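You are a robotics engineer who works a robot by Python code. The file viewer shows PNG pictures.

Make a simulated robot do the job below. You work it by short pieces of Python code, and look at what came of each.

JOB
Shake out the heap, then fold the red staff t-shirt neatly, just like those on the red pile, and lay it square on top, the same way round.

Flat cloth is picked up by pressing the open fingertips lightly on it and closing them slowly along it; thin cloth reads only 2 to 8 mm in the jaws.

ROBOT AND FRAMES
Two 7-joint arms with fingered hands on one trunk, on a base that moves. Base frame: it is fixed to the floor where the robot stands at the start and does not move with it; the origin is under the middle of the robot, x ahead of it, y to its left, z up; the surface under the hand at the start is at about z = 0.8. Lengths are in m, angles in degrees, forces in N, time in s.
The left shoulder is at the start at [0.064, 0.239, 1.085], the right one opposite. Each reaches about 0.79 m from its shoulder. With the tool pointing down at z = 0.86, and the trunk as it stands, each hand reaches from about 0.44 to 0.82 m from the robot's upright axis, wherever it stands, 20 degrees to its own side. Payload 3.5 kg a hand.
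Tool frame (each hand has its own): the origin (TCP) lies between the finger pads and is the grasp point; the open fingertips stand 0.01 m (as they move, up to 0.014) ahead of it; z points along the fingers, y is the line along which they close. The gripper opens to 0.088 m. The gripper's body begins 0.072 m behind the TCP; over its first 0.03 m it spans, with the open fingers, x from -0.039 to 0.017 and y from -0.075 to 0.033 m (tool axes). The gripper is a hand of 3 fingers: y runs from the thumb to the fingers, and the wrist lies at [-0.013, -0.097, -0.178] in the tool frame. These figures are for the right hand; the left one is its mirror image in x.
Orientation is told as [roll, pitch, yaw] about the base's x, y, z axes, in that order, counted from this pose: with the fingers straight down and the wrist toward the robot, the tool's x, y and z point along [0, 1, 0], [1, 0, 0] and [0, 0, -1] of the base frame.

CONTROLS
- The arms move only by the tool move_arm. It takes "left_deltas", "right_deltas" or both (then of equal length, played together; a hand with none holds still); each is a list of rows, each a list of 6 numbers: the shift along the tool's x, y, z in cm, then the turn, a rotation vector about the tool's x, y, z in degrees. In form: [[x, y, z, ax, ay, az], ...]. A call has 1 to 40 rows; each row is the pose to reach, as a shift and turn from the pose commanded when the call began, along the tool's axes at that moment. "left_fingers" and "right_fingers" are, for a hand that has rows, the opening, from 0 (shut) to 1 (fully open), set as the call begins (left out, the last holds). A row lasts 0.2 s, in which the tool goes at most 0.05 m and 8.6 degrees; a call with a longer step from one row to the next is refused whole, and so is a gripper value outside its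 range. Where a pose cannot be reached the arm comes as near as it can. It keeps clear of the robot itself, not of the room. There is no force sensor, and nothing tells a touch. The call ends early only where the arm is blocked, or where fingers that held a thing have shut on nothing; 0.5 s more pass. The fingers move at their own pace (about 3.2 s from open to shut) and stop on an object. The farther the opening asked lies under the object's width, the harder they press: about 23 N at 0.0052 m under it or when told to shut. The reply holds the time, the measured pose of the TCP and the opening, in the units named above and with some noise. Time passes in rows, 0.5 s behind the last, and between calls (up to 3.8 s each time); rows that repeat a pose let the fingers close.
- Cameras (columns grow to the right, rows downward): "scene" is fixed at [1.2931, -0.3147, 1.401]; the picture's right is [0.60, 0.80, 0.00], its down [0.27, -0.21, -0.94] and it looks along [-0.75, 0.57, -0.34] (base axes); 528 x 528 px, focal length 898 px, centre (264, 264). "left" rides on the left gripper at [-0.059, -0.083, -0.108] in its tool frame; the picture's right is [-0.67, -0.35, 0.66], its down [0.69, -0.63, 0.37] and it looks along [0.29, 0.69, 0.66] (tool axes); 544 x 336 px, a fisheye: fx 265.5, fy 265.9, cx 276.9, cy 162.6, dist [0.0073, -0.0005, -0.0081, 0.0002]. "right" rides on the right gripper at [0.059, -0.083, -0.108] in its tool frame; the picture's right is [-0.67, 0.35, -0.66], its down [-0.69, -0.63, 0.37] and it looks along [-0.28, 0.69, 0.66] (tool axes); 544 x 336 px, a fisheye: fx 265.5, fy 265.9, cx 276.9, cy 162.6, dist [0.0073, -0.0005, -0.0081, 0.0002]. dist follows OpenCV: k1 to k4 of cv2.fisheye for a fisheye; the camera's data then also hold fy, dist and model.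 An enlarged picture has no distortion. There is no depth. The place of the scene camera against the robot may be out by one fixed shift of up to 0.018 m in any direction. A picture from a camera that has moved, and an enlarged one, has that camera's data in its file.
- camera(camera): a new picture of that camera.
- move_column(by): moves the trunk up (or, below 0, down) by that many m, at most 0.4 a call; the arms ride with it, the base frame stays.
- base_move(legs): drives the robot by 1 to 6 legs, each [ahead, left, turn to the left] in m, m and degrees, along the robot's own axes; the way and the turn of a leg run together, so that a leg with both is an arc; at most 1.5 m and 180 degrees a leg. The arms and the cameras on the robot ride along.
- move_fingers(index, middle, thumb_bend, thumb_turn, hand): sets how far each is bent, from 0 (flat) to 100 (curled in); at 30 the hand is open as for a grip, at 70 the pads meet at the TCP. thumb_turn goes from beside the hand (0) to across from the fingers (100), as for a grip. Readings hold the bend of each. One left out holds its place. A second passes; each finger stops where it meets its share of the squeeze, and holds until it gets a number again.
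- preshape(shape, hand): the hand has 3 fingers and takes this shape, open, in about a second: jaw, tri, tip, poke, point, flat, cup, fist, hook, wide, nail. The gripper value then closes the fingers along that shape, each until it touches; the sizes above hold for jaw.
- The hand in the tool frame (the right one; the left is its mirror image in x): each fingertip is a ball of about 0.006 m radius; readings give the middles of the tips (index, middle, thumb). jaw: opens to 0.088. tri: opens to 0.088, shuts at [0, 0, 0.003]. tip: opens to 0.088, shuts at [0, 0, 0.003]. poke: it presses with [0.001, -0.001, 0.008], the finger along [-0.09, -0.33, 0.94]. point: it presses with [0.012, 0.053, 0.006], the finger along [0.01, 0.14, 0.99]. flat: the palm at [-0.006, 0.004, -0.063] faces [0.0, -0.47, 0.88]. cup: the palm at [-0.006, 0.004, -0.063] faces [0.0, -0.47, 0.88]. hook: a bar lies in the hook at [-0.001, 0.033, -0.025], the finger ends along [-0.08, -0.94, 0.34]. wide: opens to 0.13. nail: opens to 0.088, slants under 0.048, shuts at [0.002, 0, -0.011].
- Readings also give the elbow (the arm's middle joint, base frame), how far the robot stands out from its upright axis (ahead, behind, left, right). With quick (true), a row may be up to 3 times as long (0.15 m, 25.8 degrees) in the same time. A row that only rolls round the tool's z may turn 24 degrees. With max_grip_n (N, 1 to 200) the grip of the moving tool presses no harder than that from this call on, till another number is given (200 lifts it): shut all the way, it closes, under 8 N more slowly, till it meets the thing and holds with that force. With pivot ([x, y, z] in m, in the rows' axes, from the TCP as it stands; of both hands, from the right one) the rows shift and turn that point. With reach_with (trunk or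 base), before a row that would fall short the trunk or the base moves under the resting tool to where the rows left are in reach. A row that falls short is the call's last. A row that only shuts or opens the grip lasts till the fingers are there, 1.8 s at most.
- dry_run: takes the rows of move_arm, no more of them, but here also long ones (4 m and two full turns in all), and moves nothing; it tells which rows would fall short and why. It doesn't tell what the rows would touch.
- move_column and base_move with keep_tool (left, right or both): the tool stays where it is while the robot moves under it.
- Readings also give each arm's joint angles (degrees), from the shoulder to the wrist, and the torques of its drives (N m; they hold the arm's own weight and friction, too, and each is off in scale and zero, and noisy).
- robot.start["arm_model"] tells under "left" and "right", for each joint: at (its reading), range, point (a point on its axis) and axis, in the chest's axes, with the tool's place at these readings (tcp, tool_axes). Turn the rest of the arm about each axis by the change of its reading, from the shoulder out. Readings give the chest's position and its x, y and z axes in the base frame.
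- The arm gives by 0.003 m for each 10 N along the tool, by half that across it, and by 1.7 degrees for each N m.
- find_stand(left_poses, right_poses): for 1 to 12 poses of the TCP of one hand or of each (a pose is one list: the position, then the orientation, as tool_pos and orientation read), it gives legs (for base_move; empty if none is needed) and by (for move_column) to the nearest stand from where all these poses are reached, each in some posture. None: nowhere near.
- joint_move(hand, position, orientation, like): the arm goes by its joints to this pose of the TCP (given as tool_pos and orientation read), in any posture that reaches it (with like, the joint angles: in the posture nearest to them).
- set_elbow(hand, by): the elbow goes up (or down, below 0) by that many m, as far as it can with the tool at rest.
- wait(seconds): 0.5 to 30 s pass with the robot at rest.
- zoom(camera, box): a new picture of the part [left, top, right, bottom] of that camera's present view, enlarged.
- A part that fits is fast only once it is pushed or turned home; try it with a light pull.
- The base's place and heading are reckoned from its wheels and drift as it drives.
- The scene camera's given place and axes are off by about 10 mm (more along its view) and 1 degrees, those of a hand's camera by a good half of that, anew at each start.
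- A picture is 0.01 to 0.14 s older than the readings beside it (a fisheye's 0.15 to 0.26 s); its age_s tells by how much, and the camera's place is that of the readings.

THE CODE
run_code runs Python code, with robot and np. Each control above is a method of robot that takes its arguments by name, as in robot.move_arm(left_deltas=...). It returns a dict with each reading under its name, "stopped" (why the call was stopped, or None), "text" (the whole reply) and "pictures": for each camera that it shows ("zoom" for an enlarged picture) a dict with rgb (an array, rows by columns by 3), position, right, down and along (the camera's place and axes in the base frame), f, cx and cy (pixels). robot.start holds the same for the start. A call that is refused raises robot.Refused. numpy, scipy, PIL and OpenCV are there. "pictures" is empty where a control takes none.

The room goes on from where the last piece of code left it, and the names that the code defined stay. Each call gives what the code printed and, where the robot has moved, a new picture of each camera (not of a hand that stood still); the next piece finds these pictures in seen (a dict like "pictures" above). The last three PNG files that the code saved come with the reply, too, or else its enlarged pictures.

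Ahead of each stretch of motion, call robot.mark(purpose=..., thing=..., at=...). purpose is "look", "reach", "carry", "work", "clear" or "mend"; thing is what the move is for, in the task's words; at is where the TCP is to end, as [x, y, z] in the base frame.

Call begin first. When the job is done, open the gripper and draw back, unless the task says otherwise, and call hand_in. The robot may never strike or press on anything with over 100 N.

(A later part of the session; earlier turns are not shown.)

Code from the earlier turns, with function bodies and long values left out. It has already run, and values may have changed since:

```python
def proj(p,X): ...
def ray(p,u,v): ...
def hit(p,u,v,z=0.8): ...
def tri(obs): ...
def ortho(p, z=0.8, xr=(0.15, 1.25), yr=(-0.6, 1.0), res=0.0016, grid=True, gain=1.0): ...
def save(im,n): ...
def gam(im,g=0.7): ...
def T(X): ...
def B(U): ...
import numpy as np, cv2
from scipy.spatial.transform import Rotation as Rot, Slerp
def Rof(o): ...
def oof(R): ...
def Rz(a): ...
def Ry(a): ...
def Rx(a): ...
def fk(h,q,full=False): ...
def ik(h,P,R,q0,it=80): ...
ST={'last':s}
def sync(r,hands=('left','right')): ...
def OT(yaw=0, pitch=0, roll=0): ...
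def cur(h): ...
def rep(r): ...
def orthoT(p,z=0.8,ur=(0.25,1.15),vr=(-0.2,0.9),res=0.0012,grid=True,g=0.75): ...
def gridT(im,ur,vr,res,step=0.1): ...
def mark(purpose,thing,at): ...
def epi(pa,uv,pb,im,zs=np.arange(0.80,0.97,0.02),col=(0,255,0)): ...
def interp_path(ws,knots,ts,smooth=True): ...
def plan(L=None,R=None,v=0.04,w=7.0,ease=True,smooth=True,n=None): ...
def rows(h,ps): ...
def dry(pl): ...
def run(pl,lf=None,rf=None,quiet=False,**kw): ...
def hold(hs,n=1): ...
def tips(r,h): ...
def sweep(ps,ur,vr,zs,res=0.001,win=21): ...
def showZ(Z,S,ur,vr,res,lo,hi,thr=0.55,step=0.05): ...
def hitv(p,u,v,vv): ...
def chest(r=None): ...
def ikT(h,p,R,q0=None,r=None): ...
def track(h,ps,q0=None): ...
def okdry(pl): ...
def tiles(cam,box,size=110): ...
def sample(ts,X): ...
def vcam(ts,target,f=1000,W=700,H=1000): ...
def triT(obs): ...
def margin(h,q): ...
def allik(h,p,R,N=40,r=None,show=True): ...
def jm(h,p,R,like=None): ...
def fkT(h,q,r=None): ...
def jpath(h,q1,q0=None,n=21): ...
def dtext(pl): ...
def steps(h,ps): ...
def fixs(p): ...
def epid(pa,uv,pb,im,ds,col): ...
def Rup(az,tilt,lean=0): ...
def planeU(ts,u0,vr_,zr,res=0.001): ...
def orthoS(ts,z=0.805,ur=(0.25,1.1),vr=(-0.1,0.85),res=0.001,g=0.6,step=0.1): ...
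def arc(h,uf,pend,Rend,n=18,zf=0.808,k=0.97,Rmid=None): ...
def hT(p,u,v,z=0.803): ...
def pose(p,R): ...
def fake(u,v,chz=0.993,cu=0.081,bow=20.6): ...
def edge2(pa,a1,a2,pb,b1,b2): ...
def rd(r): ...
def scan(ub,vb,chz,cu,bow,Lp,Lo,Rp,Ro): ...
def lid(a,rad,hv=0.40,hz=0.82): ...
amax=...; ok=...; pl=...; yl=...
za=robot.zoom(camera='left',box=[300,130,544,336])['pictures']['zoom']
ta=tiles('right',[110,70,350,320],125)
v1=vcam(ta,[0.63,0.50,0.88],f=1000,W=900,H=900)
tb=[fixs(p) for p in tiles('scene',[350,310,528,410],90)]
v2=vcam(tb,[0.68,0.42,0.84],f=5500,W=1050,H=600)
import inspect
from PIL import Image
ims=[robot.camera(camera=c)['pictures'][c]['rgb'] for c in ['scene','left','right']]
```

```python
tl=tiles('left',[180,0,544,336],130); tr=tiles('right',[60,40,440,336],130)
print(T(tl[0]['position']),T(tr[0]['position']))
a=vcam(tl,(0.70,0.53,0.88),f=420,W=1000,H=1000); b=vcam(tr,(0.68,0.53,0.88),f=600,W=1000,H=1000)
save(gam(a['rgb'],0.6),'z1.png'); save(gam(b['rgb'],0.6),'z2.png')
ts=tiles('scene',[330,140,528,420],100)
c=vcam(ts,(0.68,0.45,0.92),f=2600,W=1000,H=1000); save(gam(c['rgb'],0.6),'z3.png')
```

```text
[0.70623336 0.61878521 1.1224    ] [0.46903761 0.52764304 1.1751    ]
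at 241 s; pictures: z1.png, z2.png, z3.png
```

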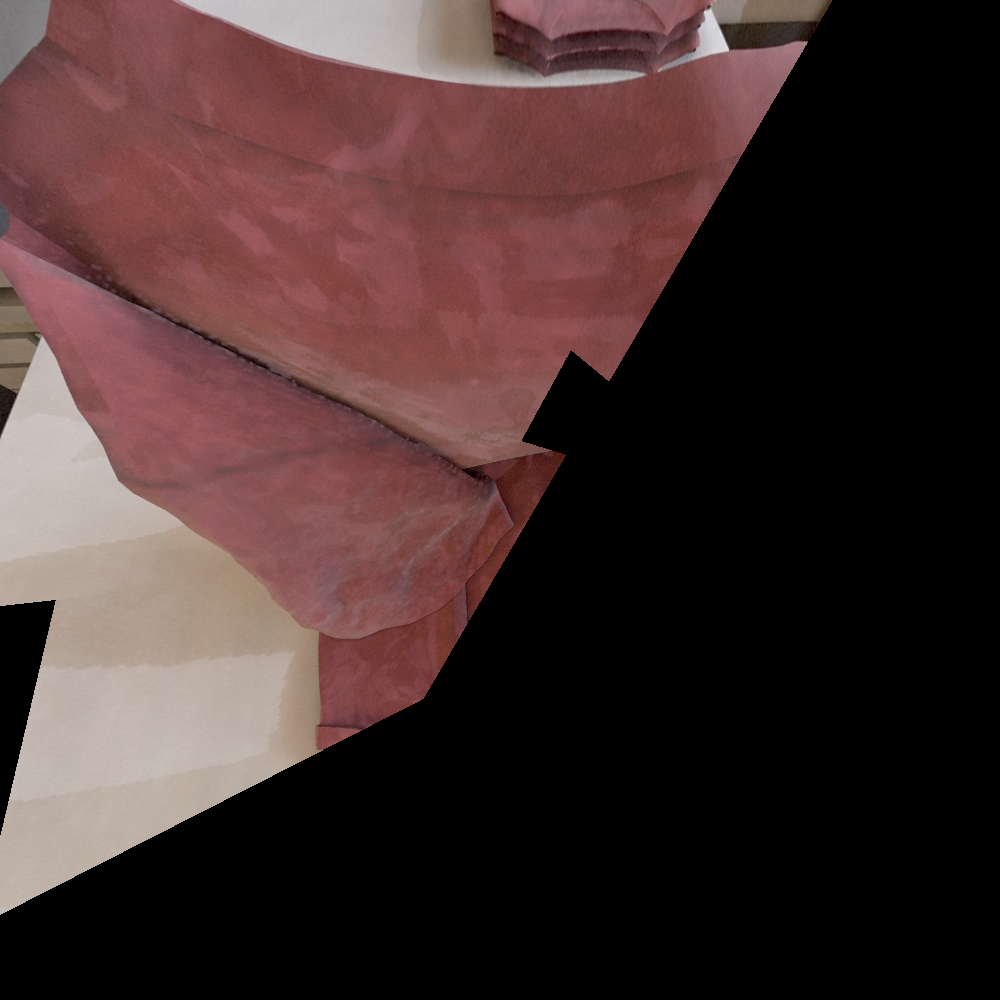

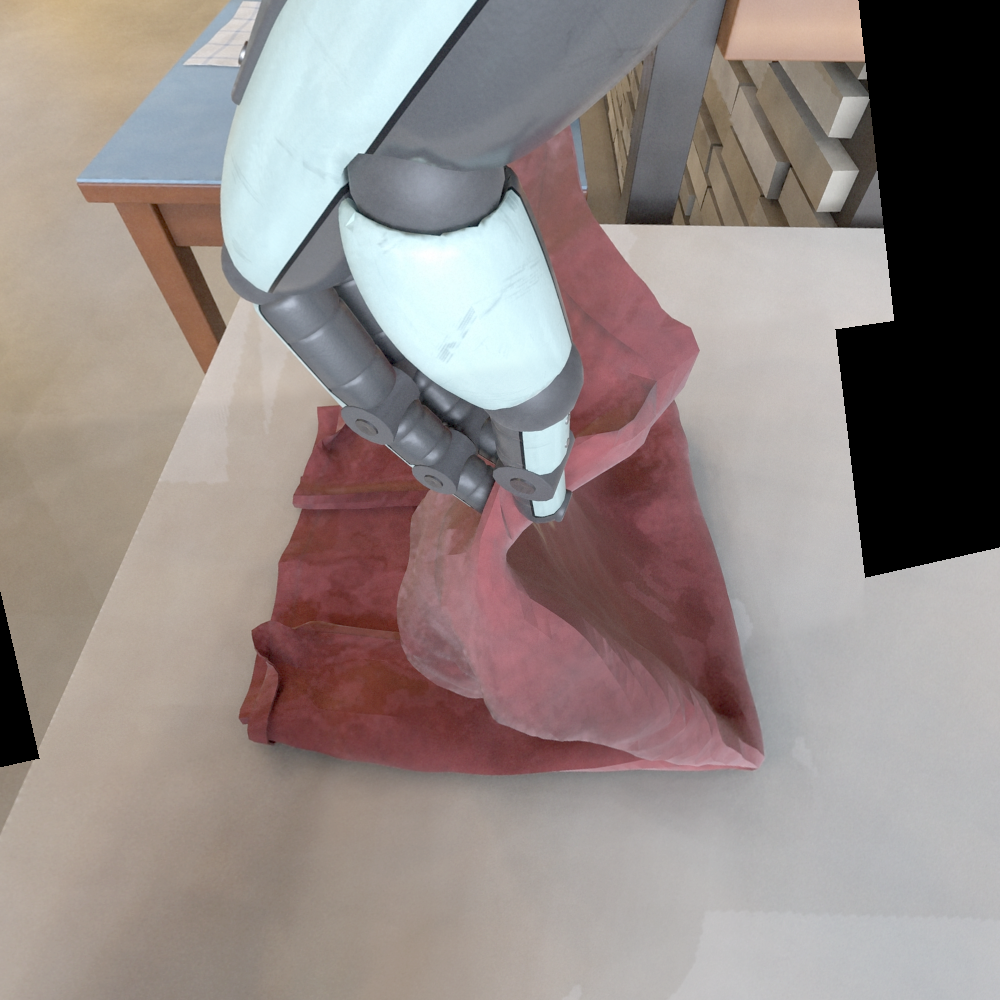

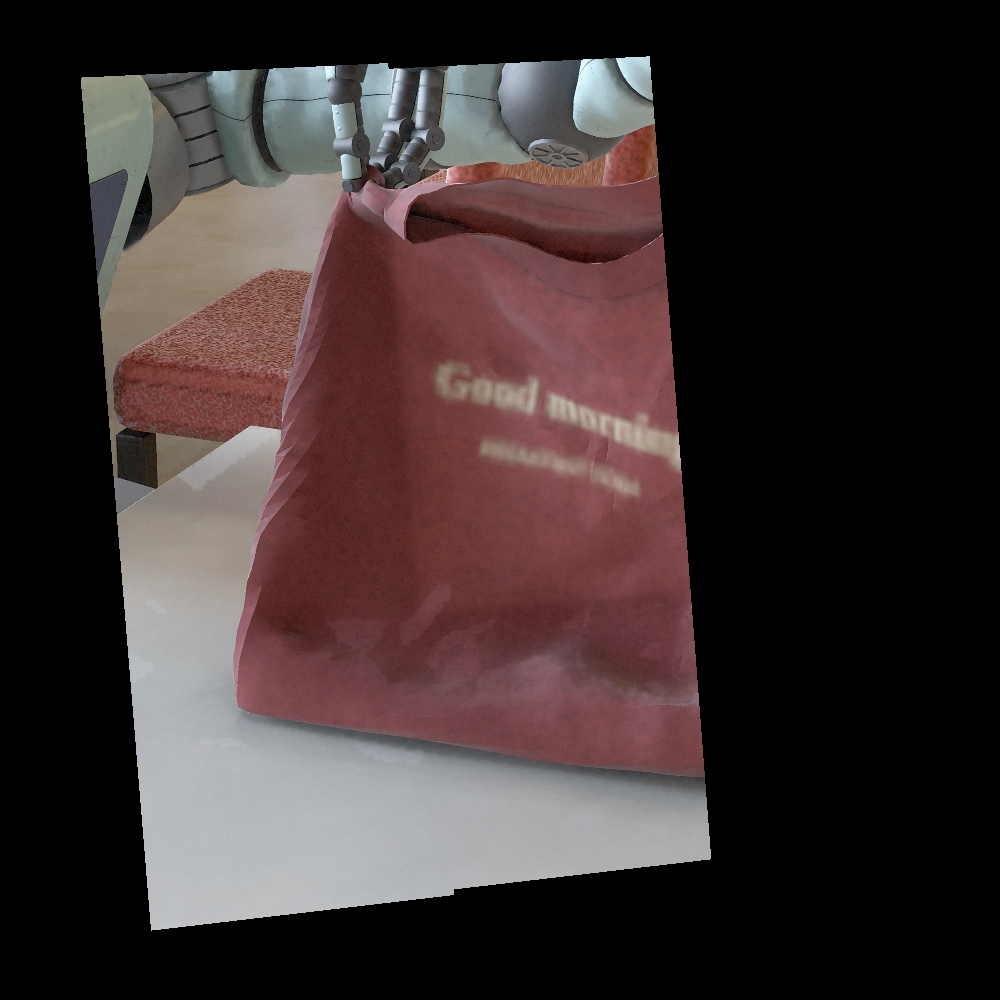

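```python
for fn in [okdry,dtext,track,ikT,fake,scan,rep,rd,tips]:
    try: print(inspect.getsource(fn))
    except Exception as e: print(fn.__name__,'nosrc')
for rel in [-0.15,-0.2,-0.25]:
    v=0.648+rel
    pl=plan(L=[((0.813,v,0.822),OT(-95))],R=[((0.563,v,0.822),OT(40))])
    print(rel,okdry(pl)); print(dtext(pl)[:500])
print(ST['last'].keys())
```

```text
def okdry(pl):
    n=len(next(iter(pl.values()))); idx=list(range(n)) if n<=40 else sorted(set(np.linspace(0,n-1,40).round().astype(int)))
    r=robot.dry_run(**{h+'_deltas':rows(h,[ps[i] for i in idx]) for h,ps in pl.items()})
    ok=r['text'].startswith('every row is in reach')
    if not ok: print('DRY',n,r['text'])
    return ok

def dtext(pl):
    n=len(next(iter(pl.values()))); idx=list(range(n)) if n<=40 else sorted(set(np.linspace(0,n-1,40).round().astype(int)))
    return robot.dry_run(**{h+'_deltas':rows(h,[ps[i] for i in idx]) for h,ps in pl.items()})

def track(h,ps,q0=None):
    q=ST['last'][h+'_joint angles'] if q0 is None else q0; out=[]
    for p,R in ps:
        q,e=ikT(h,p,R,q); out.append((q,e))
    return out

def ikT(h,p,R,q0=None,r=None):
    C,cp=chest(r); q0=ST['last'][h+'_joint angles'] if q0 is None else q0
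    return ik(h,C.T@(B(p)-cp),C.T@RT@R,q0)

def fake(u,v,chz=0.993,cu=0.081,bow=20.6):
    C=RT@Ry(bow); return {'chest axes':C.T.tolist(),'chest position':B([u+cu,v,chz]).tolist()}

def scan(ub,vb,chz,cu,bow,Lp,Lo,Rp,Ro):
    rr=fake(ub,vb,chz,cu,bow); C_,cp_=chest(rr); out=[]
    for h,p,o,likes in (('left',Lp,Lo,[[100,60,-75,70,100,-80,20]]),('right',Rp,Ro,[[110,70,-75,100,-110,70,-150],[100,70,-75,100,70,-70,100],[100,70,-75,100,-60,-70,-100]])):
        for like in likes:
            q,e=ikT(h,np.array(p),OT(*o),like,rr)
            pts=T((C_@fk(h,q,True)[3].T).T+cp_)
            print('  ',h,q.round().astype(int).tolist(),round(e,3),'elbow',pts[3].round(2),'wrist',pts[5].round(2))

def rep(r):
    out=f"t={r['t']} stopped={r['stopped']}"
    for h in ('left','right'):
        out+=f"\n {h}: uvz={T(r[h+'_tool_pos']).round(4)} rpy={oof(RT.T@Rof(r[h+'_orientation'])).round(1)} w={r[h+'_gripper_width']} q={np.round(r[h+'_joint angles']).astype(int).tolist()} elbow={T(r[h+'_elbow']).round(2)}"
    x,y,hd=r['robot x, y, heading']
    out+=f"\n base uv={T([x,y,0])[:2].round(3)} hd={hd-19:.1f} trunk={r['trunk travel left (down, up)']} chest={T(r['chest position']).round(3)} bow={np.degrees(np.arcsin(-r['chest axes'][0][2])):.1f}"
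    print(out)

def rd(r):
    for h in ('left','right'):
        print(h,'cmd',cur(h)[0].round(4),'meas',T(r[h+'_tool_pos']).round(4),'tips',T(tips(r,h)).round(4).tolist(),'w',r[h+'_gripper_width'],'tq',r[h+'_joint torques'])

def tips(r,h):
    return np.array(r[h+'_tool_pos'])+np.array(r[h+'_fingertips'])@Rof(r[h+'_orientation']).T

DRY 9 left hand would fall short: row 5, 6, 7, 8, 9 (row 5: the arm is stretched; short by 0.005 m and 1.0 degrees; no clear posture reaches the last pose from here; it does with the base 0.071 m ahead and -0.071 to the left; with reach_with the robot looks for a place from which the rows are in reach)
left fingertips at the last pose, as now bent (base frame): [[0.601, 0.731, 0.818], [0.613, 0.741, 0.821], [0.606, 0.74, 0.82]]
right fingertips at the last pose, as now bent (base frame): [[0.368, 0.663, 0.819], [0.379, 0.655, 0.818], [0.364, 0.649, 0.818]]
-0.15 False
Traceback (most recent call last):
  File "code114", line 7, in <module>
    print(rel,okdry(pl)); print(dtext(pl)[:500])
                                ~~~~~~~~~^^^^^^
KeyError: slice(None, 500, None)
at 241 s; pictures: scene
```

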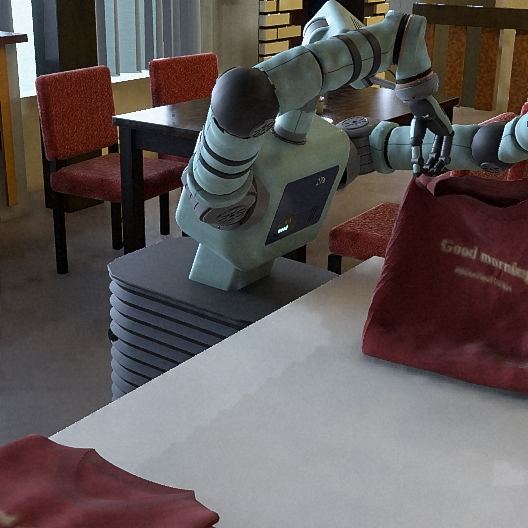

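```python
for rel,tilt in [(0.0,0),(-0.05,0),(-0.08,0),(-0.1,0),(-0.1,-15),(-0.12,-15),(0.03,0)]:
    v=0.648+rel
    pl=plan(L=[((0.813,v,0.822),Rx(tilt)@OT(-95))],R=[((0.563,v,0.822),Rx(tilt)@OT(40))])
    print(rel,tilt,dtext(pl)['text'][:200].split('\n')[0])
    for h in pl:
        q,e=track(h,pl[h])[-1]; print('   ',h,np.round(q).astype(int).tolist(),round(e,3))
```

```text
0.0 0 every row is in reach
    left [104, 19, -38, 24, 122, -103, -39] 0.0
    right [122, 52, -93, 132, 77, -68, 98] 0.0
-0.05 0 left hand would fall short: row 8, 9 (row 8: the arm is stretched; short by 0.018 m and 3.0 degrees; the last pose is in reach with the trunk moved by -0.05 m; with reach_with the robot looks for a pl
    left [110, 10, -40, 11, 121, -97, -45] 0.007
    right [118, 63, -92, 137, 76, -66, 91] 0.0
-0.08 0 left hand would fall short: row 7, 8, 9 (row 7: the arm is stretched; short by 0.023 m and 3.0 degrees; the last pose is in reach with the trunk moved by -0.05 m; with reach_with the robot looks for a
    left [111, 8, -43, 11, 122, -93, -44] 0.015
    right [116, 70, -91, 140, 76, -64, 86] 0.0
-0.1 0 left hand would fall short: row 6, 7, 8, 9 (row 6: the arm is stretched; short by 0.005 m and 1.0 degrees; no clear posture reaches the last pose from here; it does with the base 0.1 m ahead and 0.0 t
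    left [111, 6, -46, 11, 123, -91, -44] 0.021
    right [114, 75, -90, 141, 77, -62, 81] 0.0
-0.1 -15 left hand would fall short: row 8, 9 (row 8: the arm is stretched; short by 0.023 m and 3.0 degrees; the last pose is in reach with the trunk moved by -0.05 m; with reach_with the robot looks for a pl
    left [107, 8, -33, 11, 124, -89, -53] 0.01
    right [124, 64, -96, 138, 89, -77, 85] 0.0
-0.12 -15 left hand would fall short: row 7, 8, 9 (row 7: the arm is stretched; short by 0.014 m and 2.0 degrees; the last pose is in reach with the trunk moved by -0.05 m; with reach_with the robot looks for a
    left [107, 7, -35, 11, 125, -86, -53] 0.015
    right [123, 69, -95, 139, 89, -77, 82] 0.0
0.03 0 every row is in reach
    left [100, 24, -38, 32, 124, -105, -36] 0.0
    right [124, 46, -93, 128, 78, -68, 101] 0.0
at 241 s; pictures: scene
```

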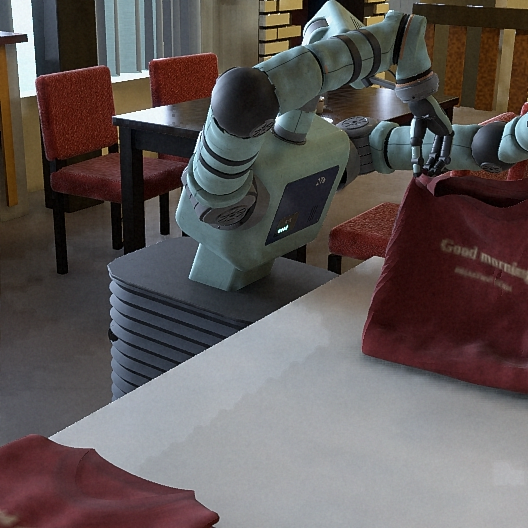

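```python
pL,RL=cur('left'); pR,RR=cur('right')
for rel in [0.08,0.12,0.15]:
    d=np.array([0,rel+0.118,0])
    pl=plan(L=[(pL+d,RL),((0.813,0.648+rel-0.08,0.95),Rx(-12)@OT(-95)),((0.813,0.648+rel-0.13,0.822),OT(-95))],
            R=[(pR+d,RR),((0.563,0.648+rel-0.08,0.95),Rx(-10)@OT(40)),((0.563,0.648+rel-0.13,0.822),OT(40))],smooth=False)
    print(rel,dtext(pl)['text'][:300].split('\n')[0])
print(oof(RL),oof(RR))
print(Rot.from_matrix(RL@OT(-95).T).as_rotvec(degrees=True),Rot.from_matrix(RR@OT(40).T).as_rotvec(degrees=True))
```

```text
0.08 left hand would fall short: row 13, 14, 15 (row 13: the arm is stretched; short by 0.019 m and 2.0 degrees; the last pose is in reach with the trunk moved by -0.05 m; with reach_with the robot looks for a place from which the rows are in reach)
0.12 every row is in reach
0.15 every row is in reach
[  5.20910182 -25.9331414  -69.13203101] [-10.91685997  16.86092142  56.37720325]
[-25.19019901  -8.7275788   26.58344141] [-19.83456755   3.14148688  17.81625744]
at 241 s; pictures: scene
```

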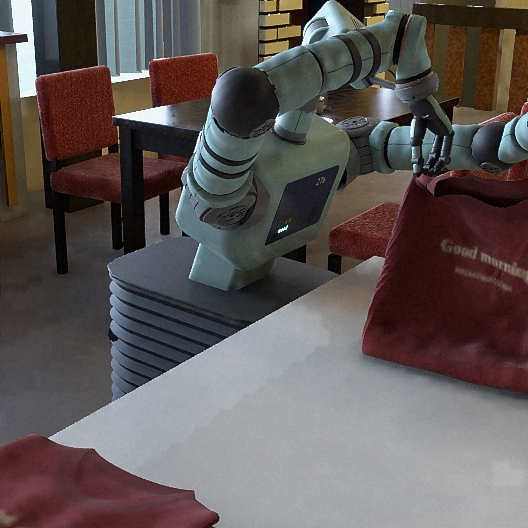

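```python
for rel in [0.08,0.11,0.14]:
    d=np.array([0,rel+0.118,0])
    pl=plan(L=[(pL+d,RL),((0.813,0.648+rel-0.08,0.95),Rx(-12)@OT(-72)),((0.813,0.648+rel-0.13,0.822),OT(-72))],
            R=[(pR+d,RR),((0.563,0.648+rel-0.08,0.95),Rx(-10)@OT(55)),((0.563,0.648+rel-0.13,0.822),OT(55))],smooth=False)
    print(rel,dtext(pl)['text'][:300].split('\n')[0])
mark('mend','red staff t-shirt: lay the upper half back so that the sleeves lie flat',(0.69,0.24,1.06))
r=robot.base_move(legs=[[0.005,-0.29,0]]); sync(r); rep(r)
```

```text
0.08 every row is in reach
0.11 every row is in reach
0.14 every row is in reach
t=242.4 stopped=None
 left: uvz=[0.8139 0.2354 1.067 ] rpy=[  5.3 -25.5 -69.4] w=0.0 q=[114, 25, -36, 52, 106, -72, -2] elbow=[0.56 0.56 1.05]
 right: uvz=[0.5637 0.232  1.0594] rpy=[-10.8  16.8  56.2] w=0.0 q=[148, 72, -83, 112, 149, -100, 43] elbow=[ 0.42 -0.05  1.19]
 base uv=[0.122 0.357] hd=-1.1 trunk=[-0.089, 0.366] chest=[0.2   0.349 0.995] bow=20.4
at 242 s; pictures: scene, right, left
```

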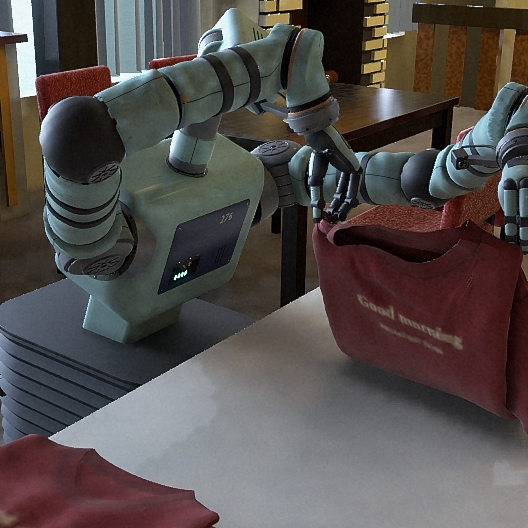

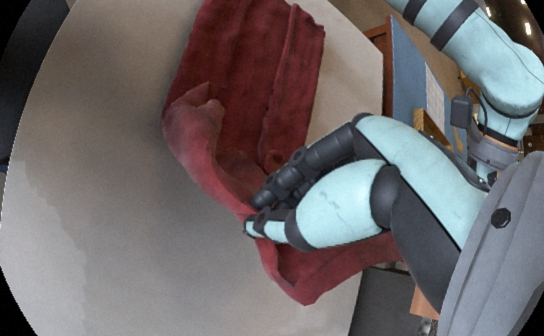

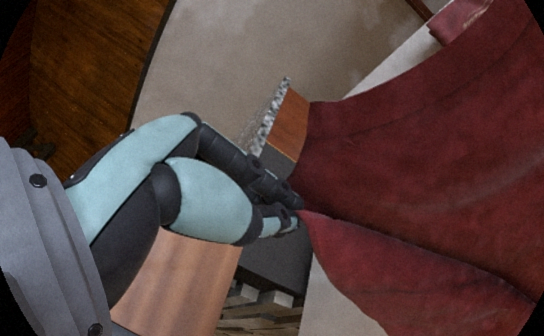

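```python
tl=tiles('left',[180,0,544,336],130); tr=tiles('right',[120,0,440,336],115)
a=vcam(tl,(0.70,0.28,0.88),f=420,W=1000,H=1000); b=vcam(tr,(0.68,0.38,0.88),f=750,W=1000,H=1000)
save(gam(a['rgb'],0.6),'z1.png'); save(gam(b['rgb'],0.6),'z2.png')
ts=tiles('scene',[290,160,528,460],100)
c=vcam(ts,(0.70,0.3,0.93),f=2600,W=1000,H=1000); save(gam(c['rgb'],0.6),'z3.png')
```

```text
at 244 s; pictures: z1.png, z2.png, z3.png
```

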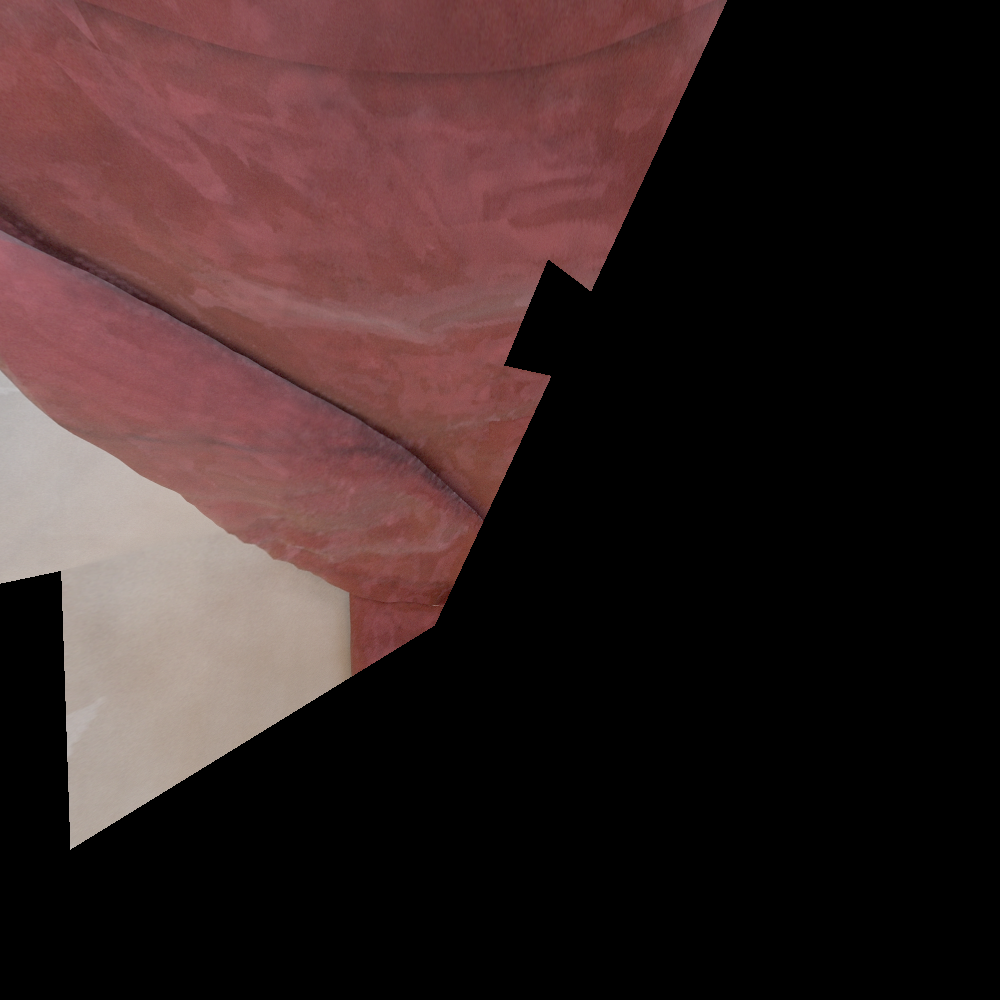

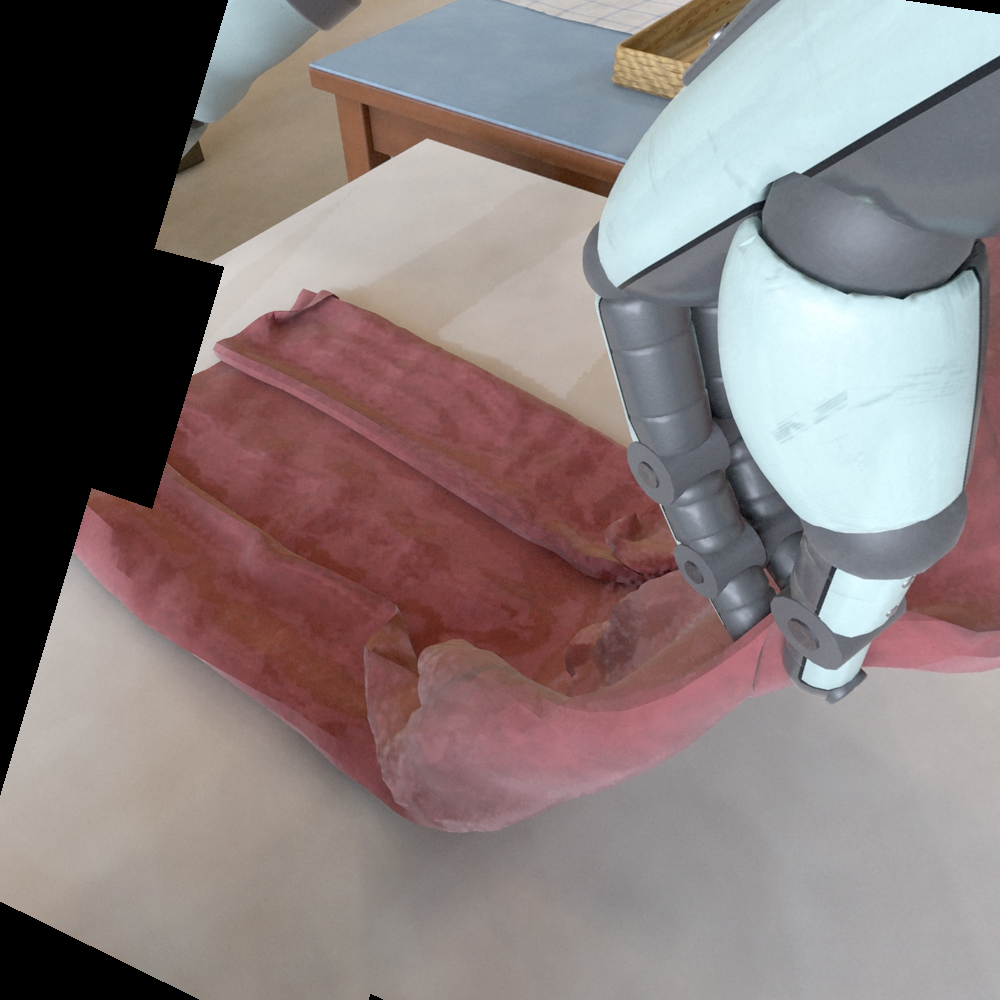

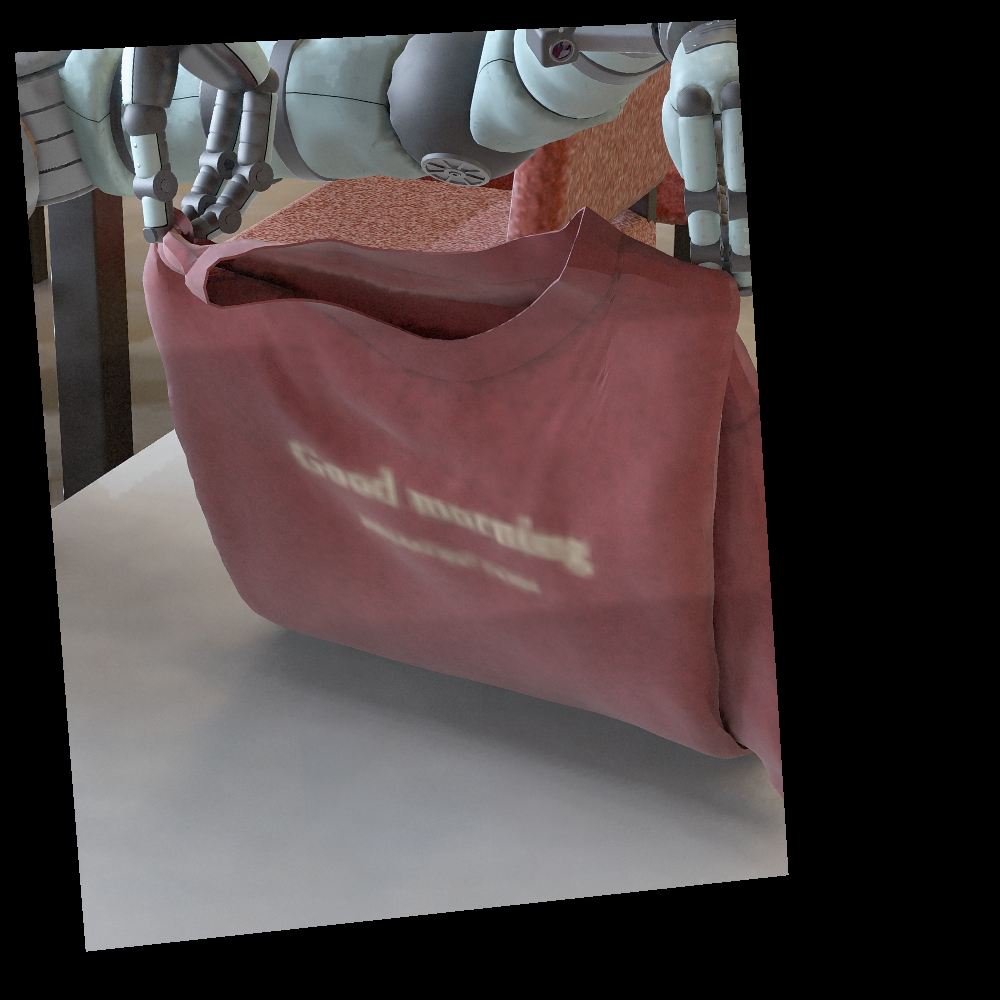

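```python
mark('mend','red staff t-shirt: lay the upper half back so that the sleeves lie flat',(0.69,0.10,0.825))
r=robot.base_move(legs=[[0.008,-0.23,0]],keep_tool='both'); sync(r); rep(r)
pl=plan(L=[((0.815,0.145,0.96),Rx(-12)@OT(-72)),((0.815,0.105,0.87),Rx(-4)@OT(-72))],
        R=[((0.561,0.140,0.96),Rx(-10)@OT(55)),((0.561,0.10,0.87),Rx(-3)@OT(55))],v=0.03)
if okdry(pl): r=run(pl)
```

```text
t=249.1 stopped=None
 left: uvz=[0.8117 0.2352 1.0666] rpy=[  5.1 -25.8 -69.7] w=0.0 q=[98, 51, -24, 68, 125, -89, -5] elbow=[0.54 0.48 1.01]
 right: uvz=[0.5626 0.2327 1.06  ] rpy=[-11.   17.   55.9] w=0.0 q=[154, 30, -83, 81, 145, -96, 53] elbow=[ 0.47 -0.07  1.22]
 base uv=[0.119 0.126] hd=-1.3 trunk=[-0.089, 0.366] chest=[0.202 0.123 0.995] bow=20.4
t=252.3 stopped=None
 left: uvz=[0.8163 0.1029 0.8697] rpy=[ -1.1  -3.6 -71.9] w=0.0 q=[98, 29, -41, 54, 111, -88, -5] elbow=[0.57 0.37 0.97]
 right: uvz=[0.562  0.0981 0.8697] rpy=[-1.8  2.8 55. ] w=0.0 q=[119, 61, -81, 132, 96, -67, 66] elbow=[ 0.5  -0.26  1.09]
 base uv=[0.119 0.127] hd=-1.3 trunk=[-0.089, 0.366] chest=[0.202 0.122 0.995] bow=20.4
at 252 s; pictures: scene, right, left
```

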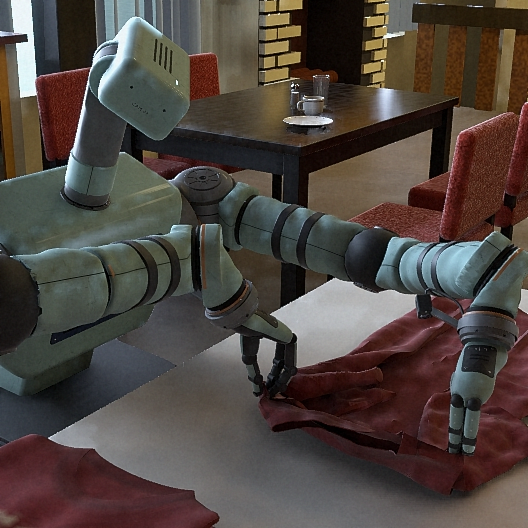

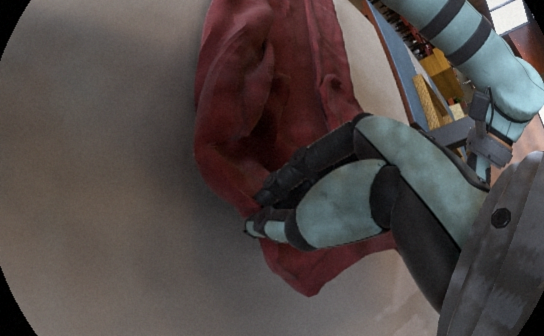

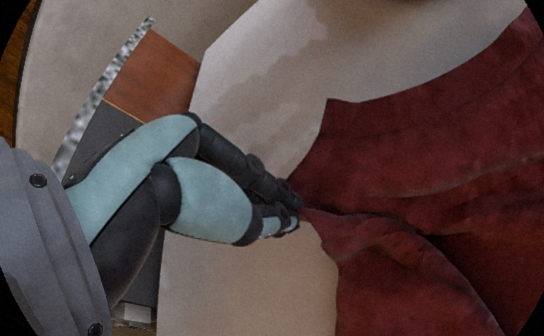

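```python
tl=tiles('left',[240,0,544,336],130); tr=tiles('right',[150,0,440,336],115)
a=vcam(tl,(0.72,0.15,0.82),f=420,W=1000,H=1000); b=vcam(tr,(0.66,0.25,0.82),f=650,W=1000,H=1000)
save(gam(a['rgb'],0.6),'z1.png'); save(gam(b['rgb'],0.6),'z2.png')
ts=tiles('scene',[240,280,528,528],100)
c=vcam(ts,(0.68,0.25,0.82),f=3000,W=1100,H=900); save(gam(c['rgb'],0.55),'z3.png')
```

```text
at 253 s; pictures: z1.png, z2.png, z3.png
```

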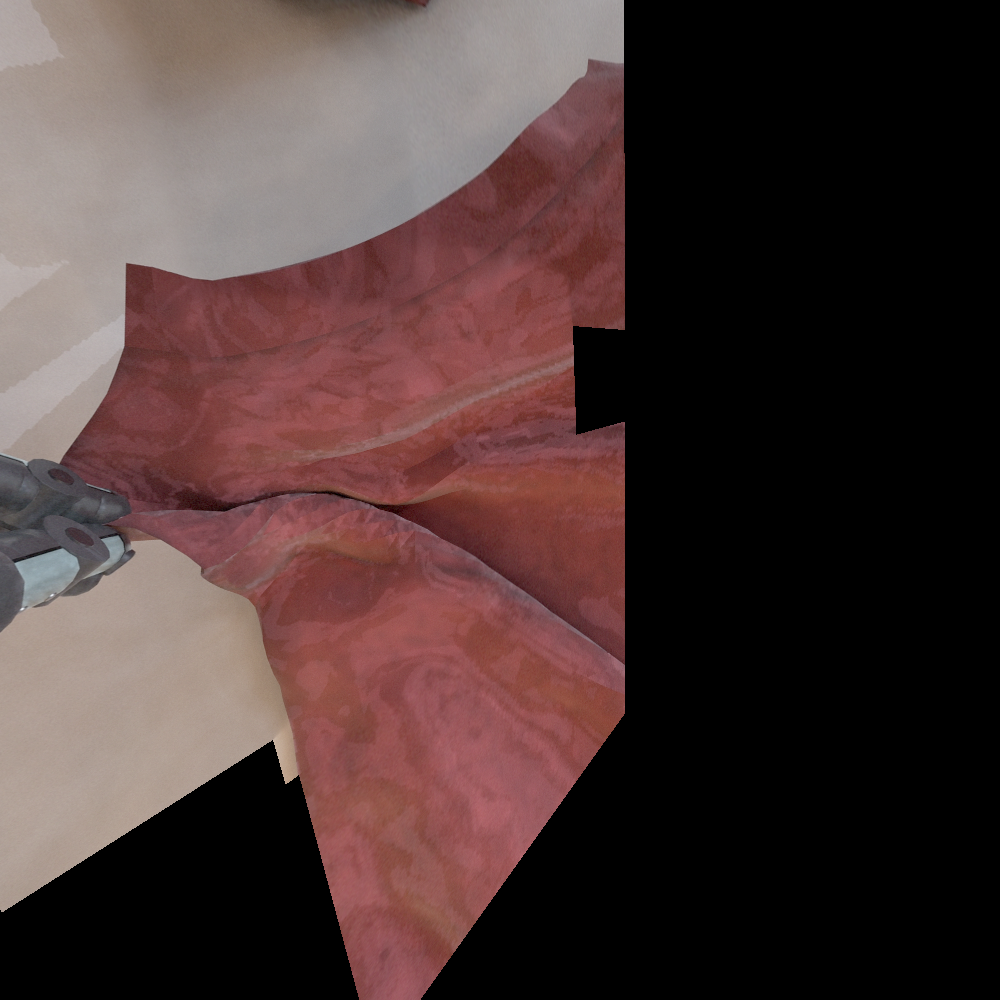

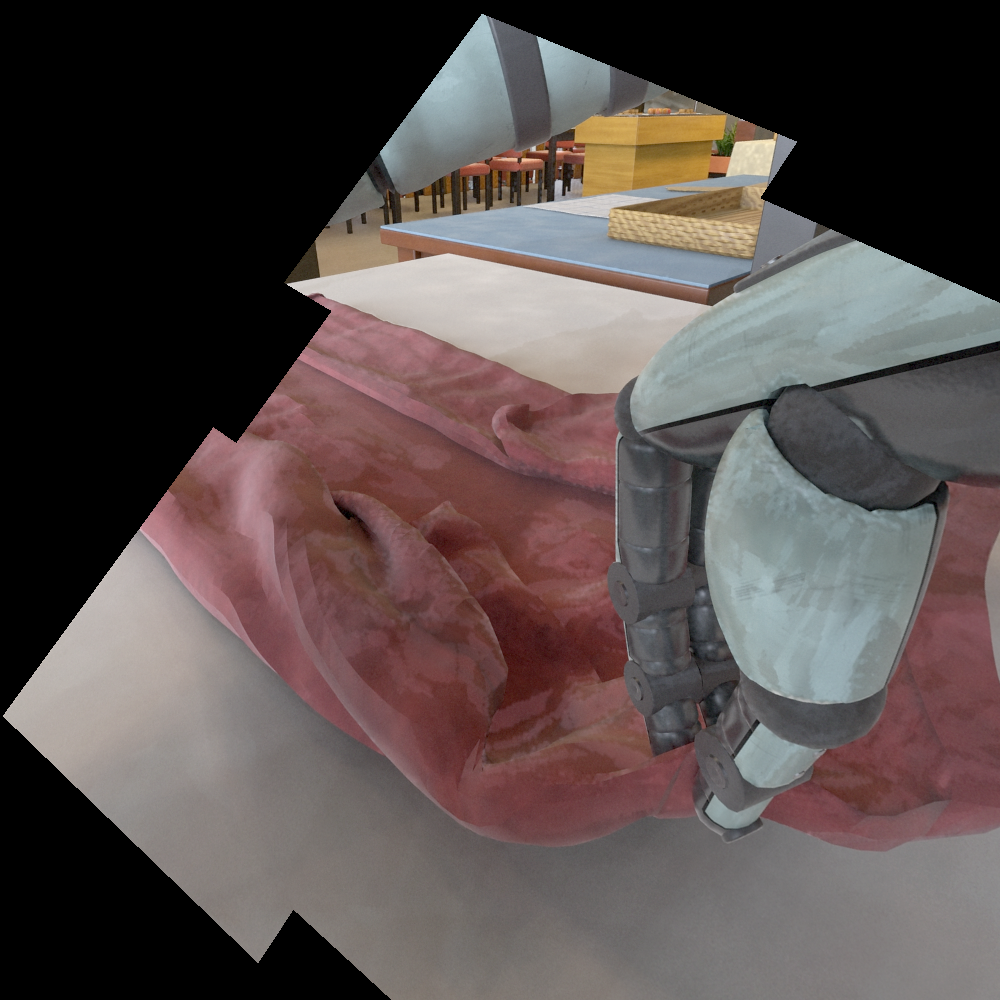

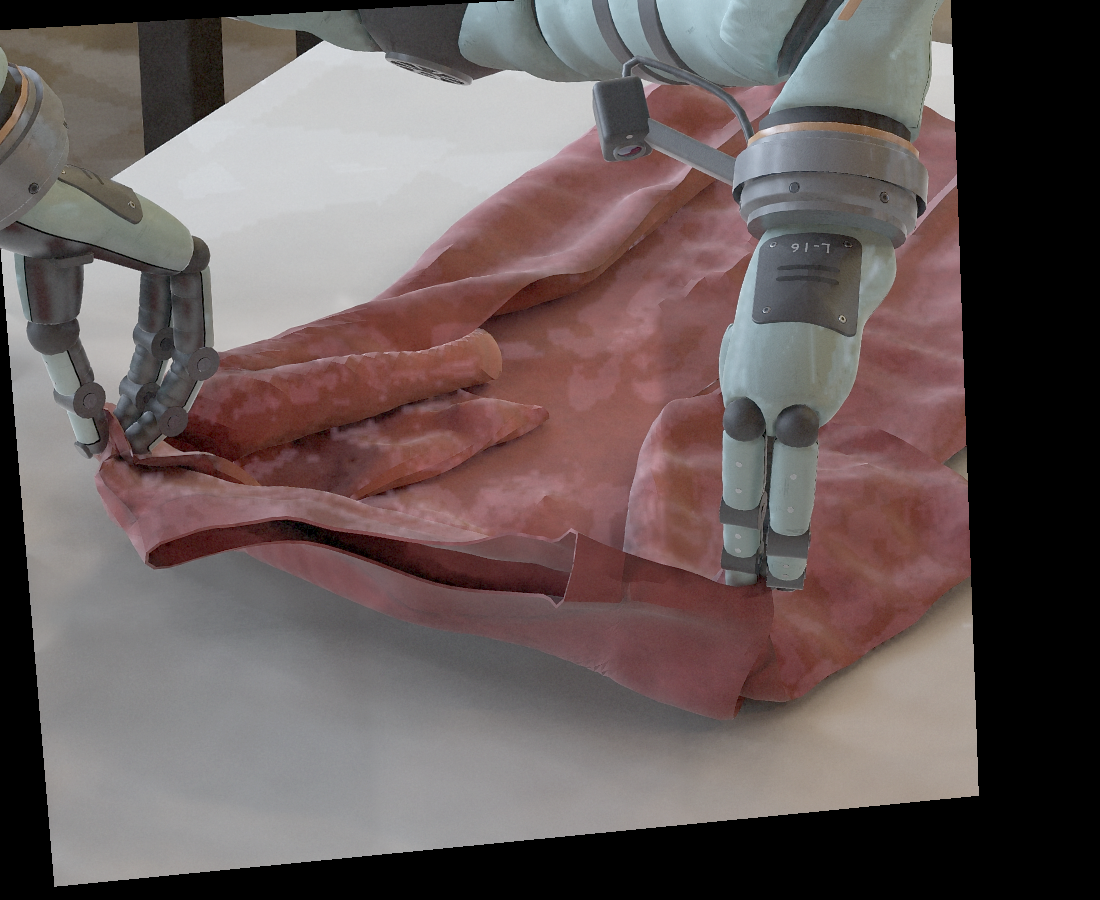

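```python
mark('mend','red staff t-shirt: draw the shoulders taut and set them down',(0.69,0.055,0.82))
pl=plan(L=[((0.817,0.07,0.85),OT(-72)),((0.817,0.052,0.819),OT(-72))],
        R=[((0.560,0.07,0.85),OT(55)),((0.560,0.052,0.819),OT(55))],v=0.02)
if okdry(pl): r=run(pl)
```

```text
t=255.5 stopped=None
 left: uvz=[0.8175 0.05   0.8192] rpy=[  0.1   0.1 -71.7] w=0.0 q=[100, 18, -44, 43, 104, -82, -9] elbow=[0.56 0.31 0.96]
 right: uvz=[0.5608 0.0497 0.8188] rpy=[ 0.2 -0.1 55. ] w=0.0 q=[106, 71, -81, 138, 84, -58, 60] elbow=[ 0.47 -0.32  1.05]
 base uv=[0.119 0.127] hd=-1.3 trunk=[-0.089, 0.366] chest=[0.202 0.122 0.995] bow=20.4
at 256 s; pictures: scene, right, left
```

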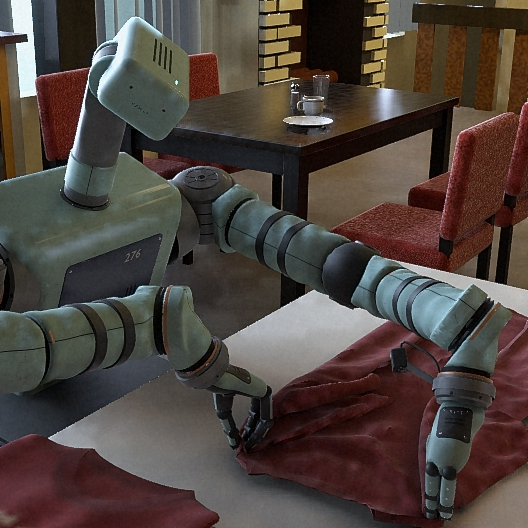

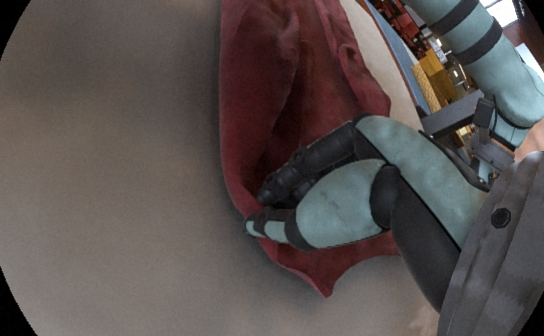

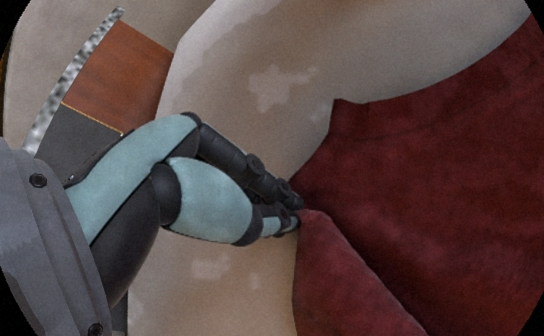

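```python
CM={'left':(np.array([-0.059,-0.083,-0.108]),np.array([[-0.67,-0.35,0.66],[0.69,-0.63,0.37],[0.29,0.69,0.66]])),
    'right':(np.array([0.059,-0.083,-0.108]),np.array([[-0.67,0.35,-0.66],[-0.69,-0.63,0.37],[-0.28,0.69,0.66]]))}
def pj(h,p,R,X):
    c,A=CM[h]; d=A@(R.T@(np.array(X,float)-p)-c); th=np.arctan2(np.hypot(d[0],d[1]),d[2]); n=np.hypot(d[0],d[1])
    return int(276.9+265.5*th*d[0]/n),int(162.6+265.9*th*d[1]/n)
pts=[(0.55,0.05,0.81),(0.55,0.35,0.81),(0.85,0.05,0.81),(0.85,0.35,0.81),(0.69,0.2,0.81),(0.69,0.68,0.81)]
for h,p,o in [('left',(0.78,0.26,1.0),(-20,)),('left',(0.78,0.28,1.0),(-50,)),('left',(0.76,0.30,1.0),(-70,)),('right',(0.60,0.05,1.0),(30,)),('right',(0.60,0.05,1.0),(55,))]:
    print(h,p,o,[pj(h,np.array(p),OT(*o),X) for X in pts])
```

```text
left (0.78, 0.26, 1.0) (-20,) [(628, 161), (490, 424), (420, 83), (309, 277), (484, 241), (254, 468)]
left (0.78, 0.28, 1.0) (-50,) [(539, 50), (584, 308), (349, 95), (329, 301), (466, 174), (379, 524)]
left (0.76, 0.3, 1.0) (-70,) [(451, 28), (574, 213), (297, 122), (330, 308), (417, 150), (475, 511)]
right (0.6, 0.05, 1.0) (30,) [(125, 265), (73, 42), (295, 190), (231, 48), (182, 122), (134, -53)]
right (0.6, 0.05, 1.0) (55,) [(121, 245), (153, 45), (312, 251), (291, 103), (225, 149), (230, -12)]
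at 256 s; pictures: none, as the robot has not moved
```

```python
mark('clear','red staff t-shirt: let go of the shoulders',(0.69,0.15,1.0))
r=run(hold(('left','right'),5),lf=0.3,rf=0.3,quiet=True)
pl=plan(L=[((0.818,0.05,0.87),OT(-72)),((0.80,0.15,0.96),OT(-65)),((0.77,0.28,1.0),OT(-55))],
        R=[((0.558,0.048,0.87),OT(55)),((0.575,0.05,0.95),OT(48)),((0.60,0.06,1.0),OT(40))])
if okdry(pl): r=run(pl,lf=0.4,rf=0.4)
```

```text
t=261.1 stopped=None
 left: uvz=[0.7704 0.2774 0.9996] rpy=[  0.2   0.1 -55.1] w=0.0353 q=[101, 59, -39, 79, 126, -104, 22] elbow=[0.52 0.51 1.03]
 right: uvz=[0.6    0.0574 1.    ] rpy=[ 0.1  0.1 40.2] w=0.035 q=[133, 71, -77, 121, 120, -76, 65] elbow=[ 0.45 -0.29  1.15]
 base uv=[0.119 0.127] hd=-1.3 trunk=[-0.089, 0.366] chest=[0.201 0.123 0.996] bow=20.3
at 261 s; pictures: scene, right, left
```

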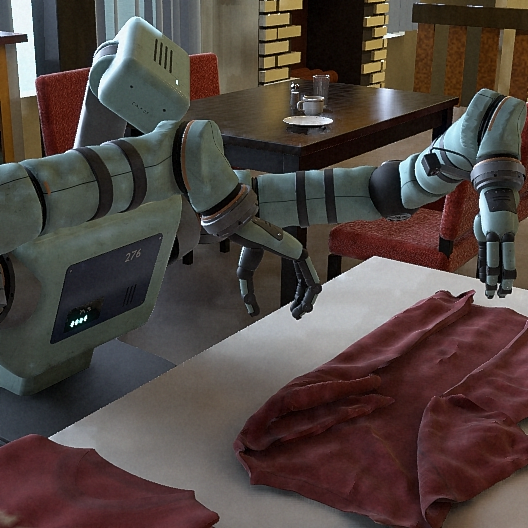

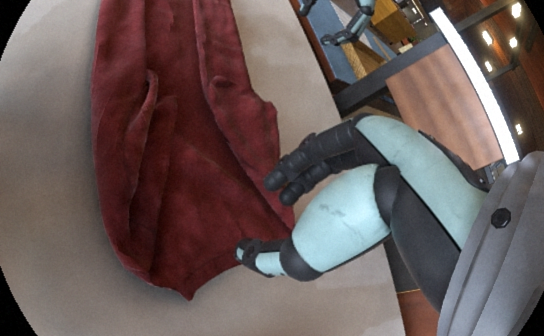

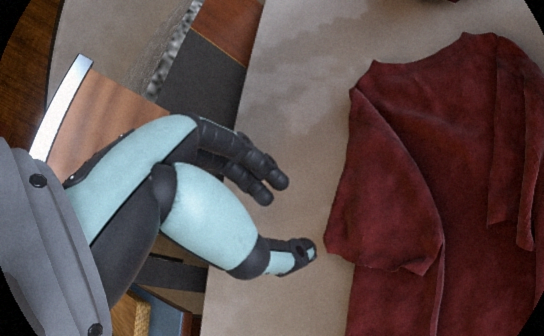

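```python
tl=tiles('left',[240,0,544,336],110); tr=tiles('right',[40,0,400,336],120)
save(orthoS(tl,0.812,(0.45,0.98),(-0.05,0.5),0.0005,0.6,0.05),'z1.png')
save(orthoS(tr,0.812,(0.45,0.98),(-0.05,0.5),0.0005,0.6,0.05),'z2.png')
ts=tiles('scene',[220,280,528,528],105)
c=vcam(ts,(0.68,0.22,0.82),f=2900,W=1100,H=900); save(gam(c['rgb'],0.55),'z3.png')
```

```text
at 261 s; pictures: z1.png, z2.png, z3.png
```

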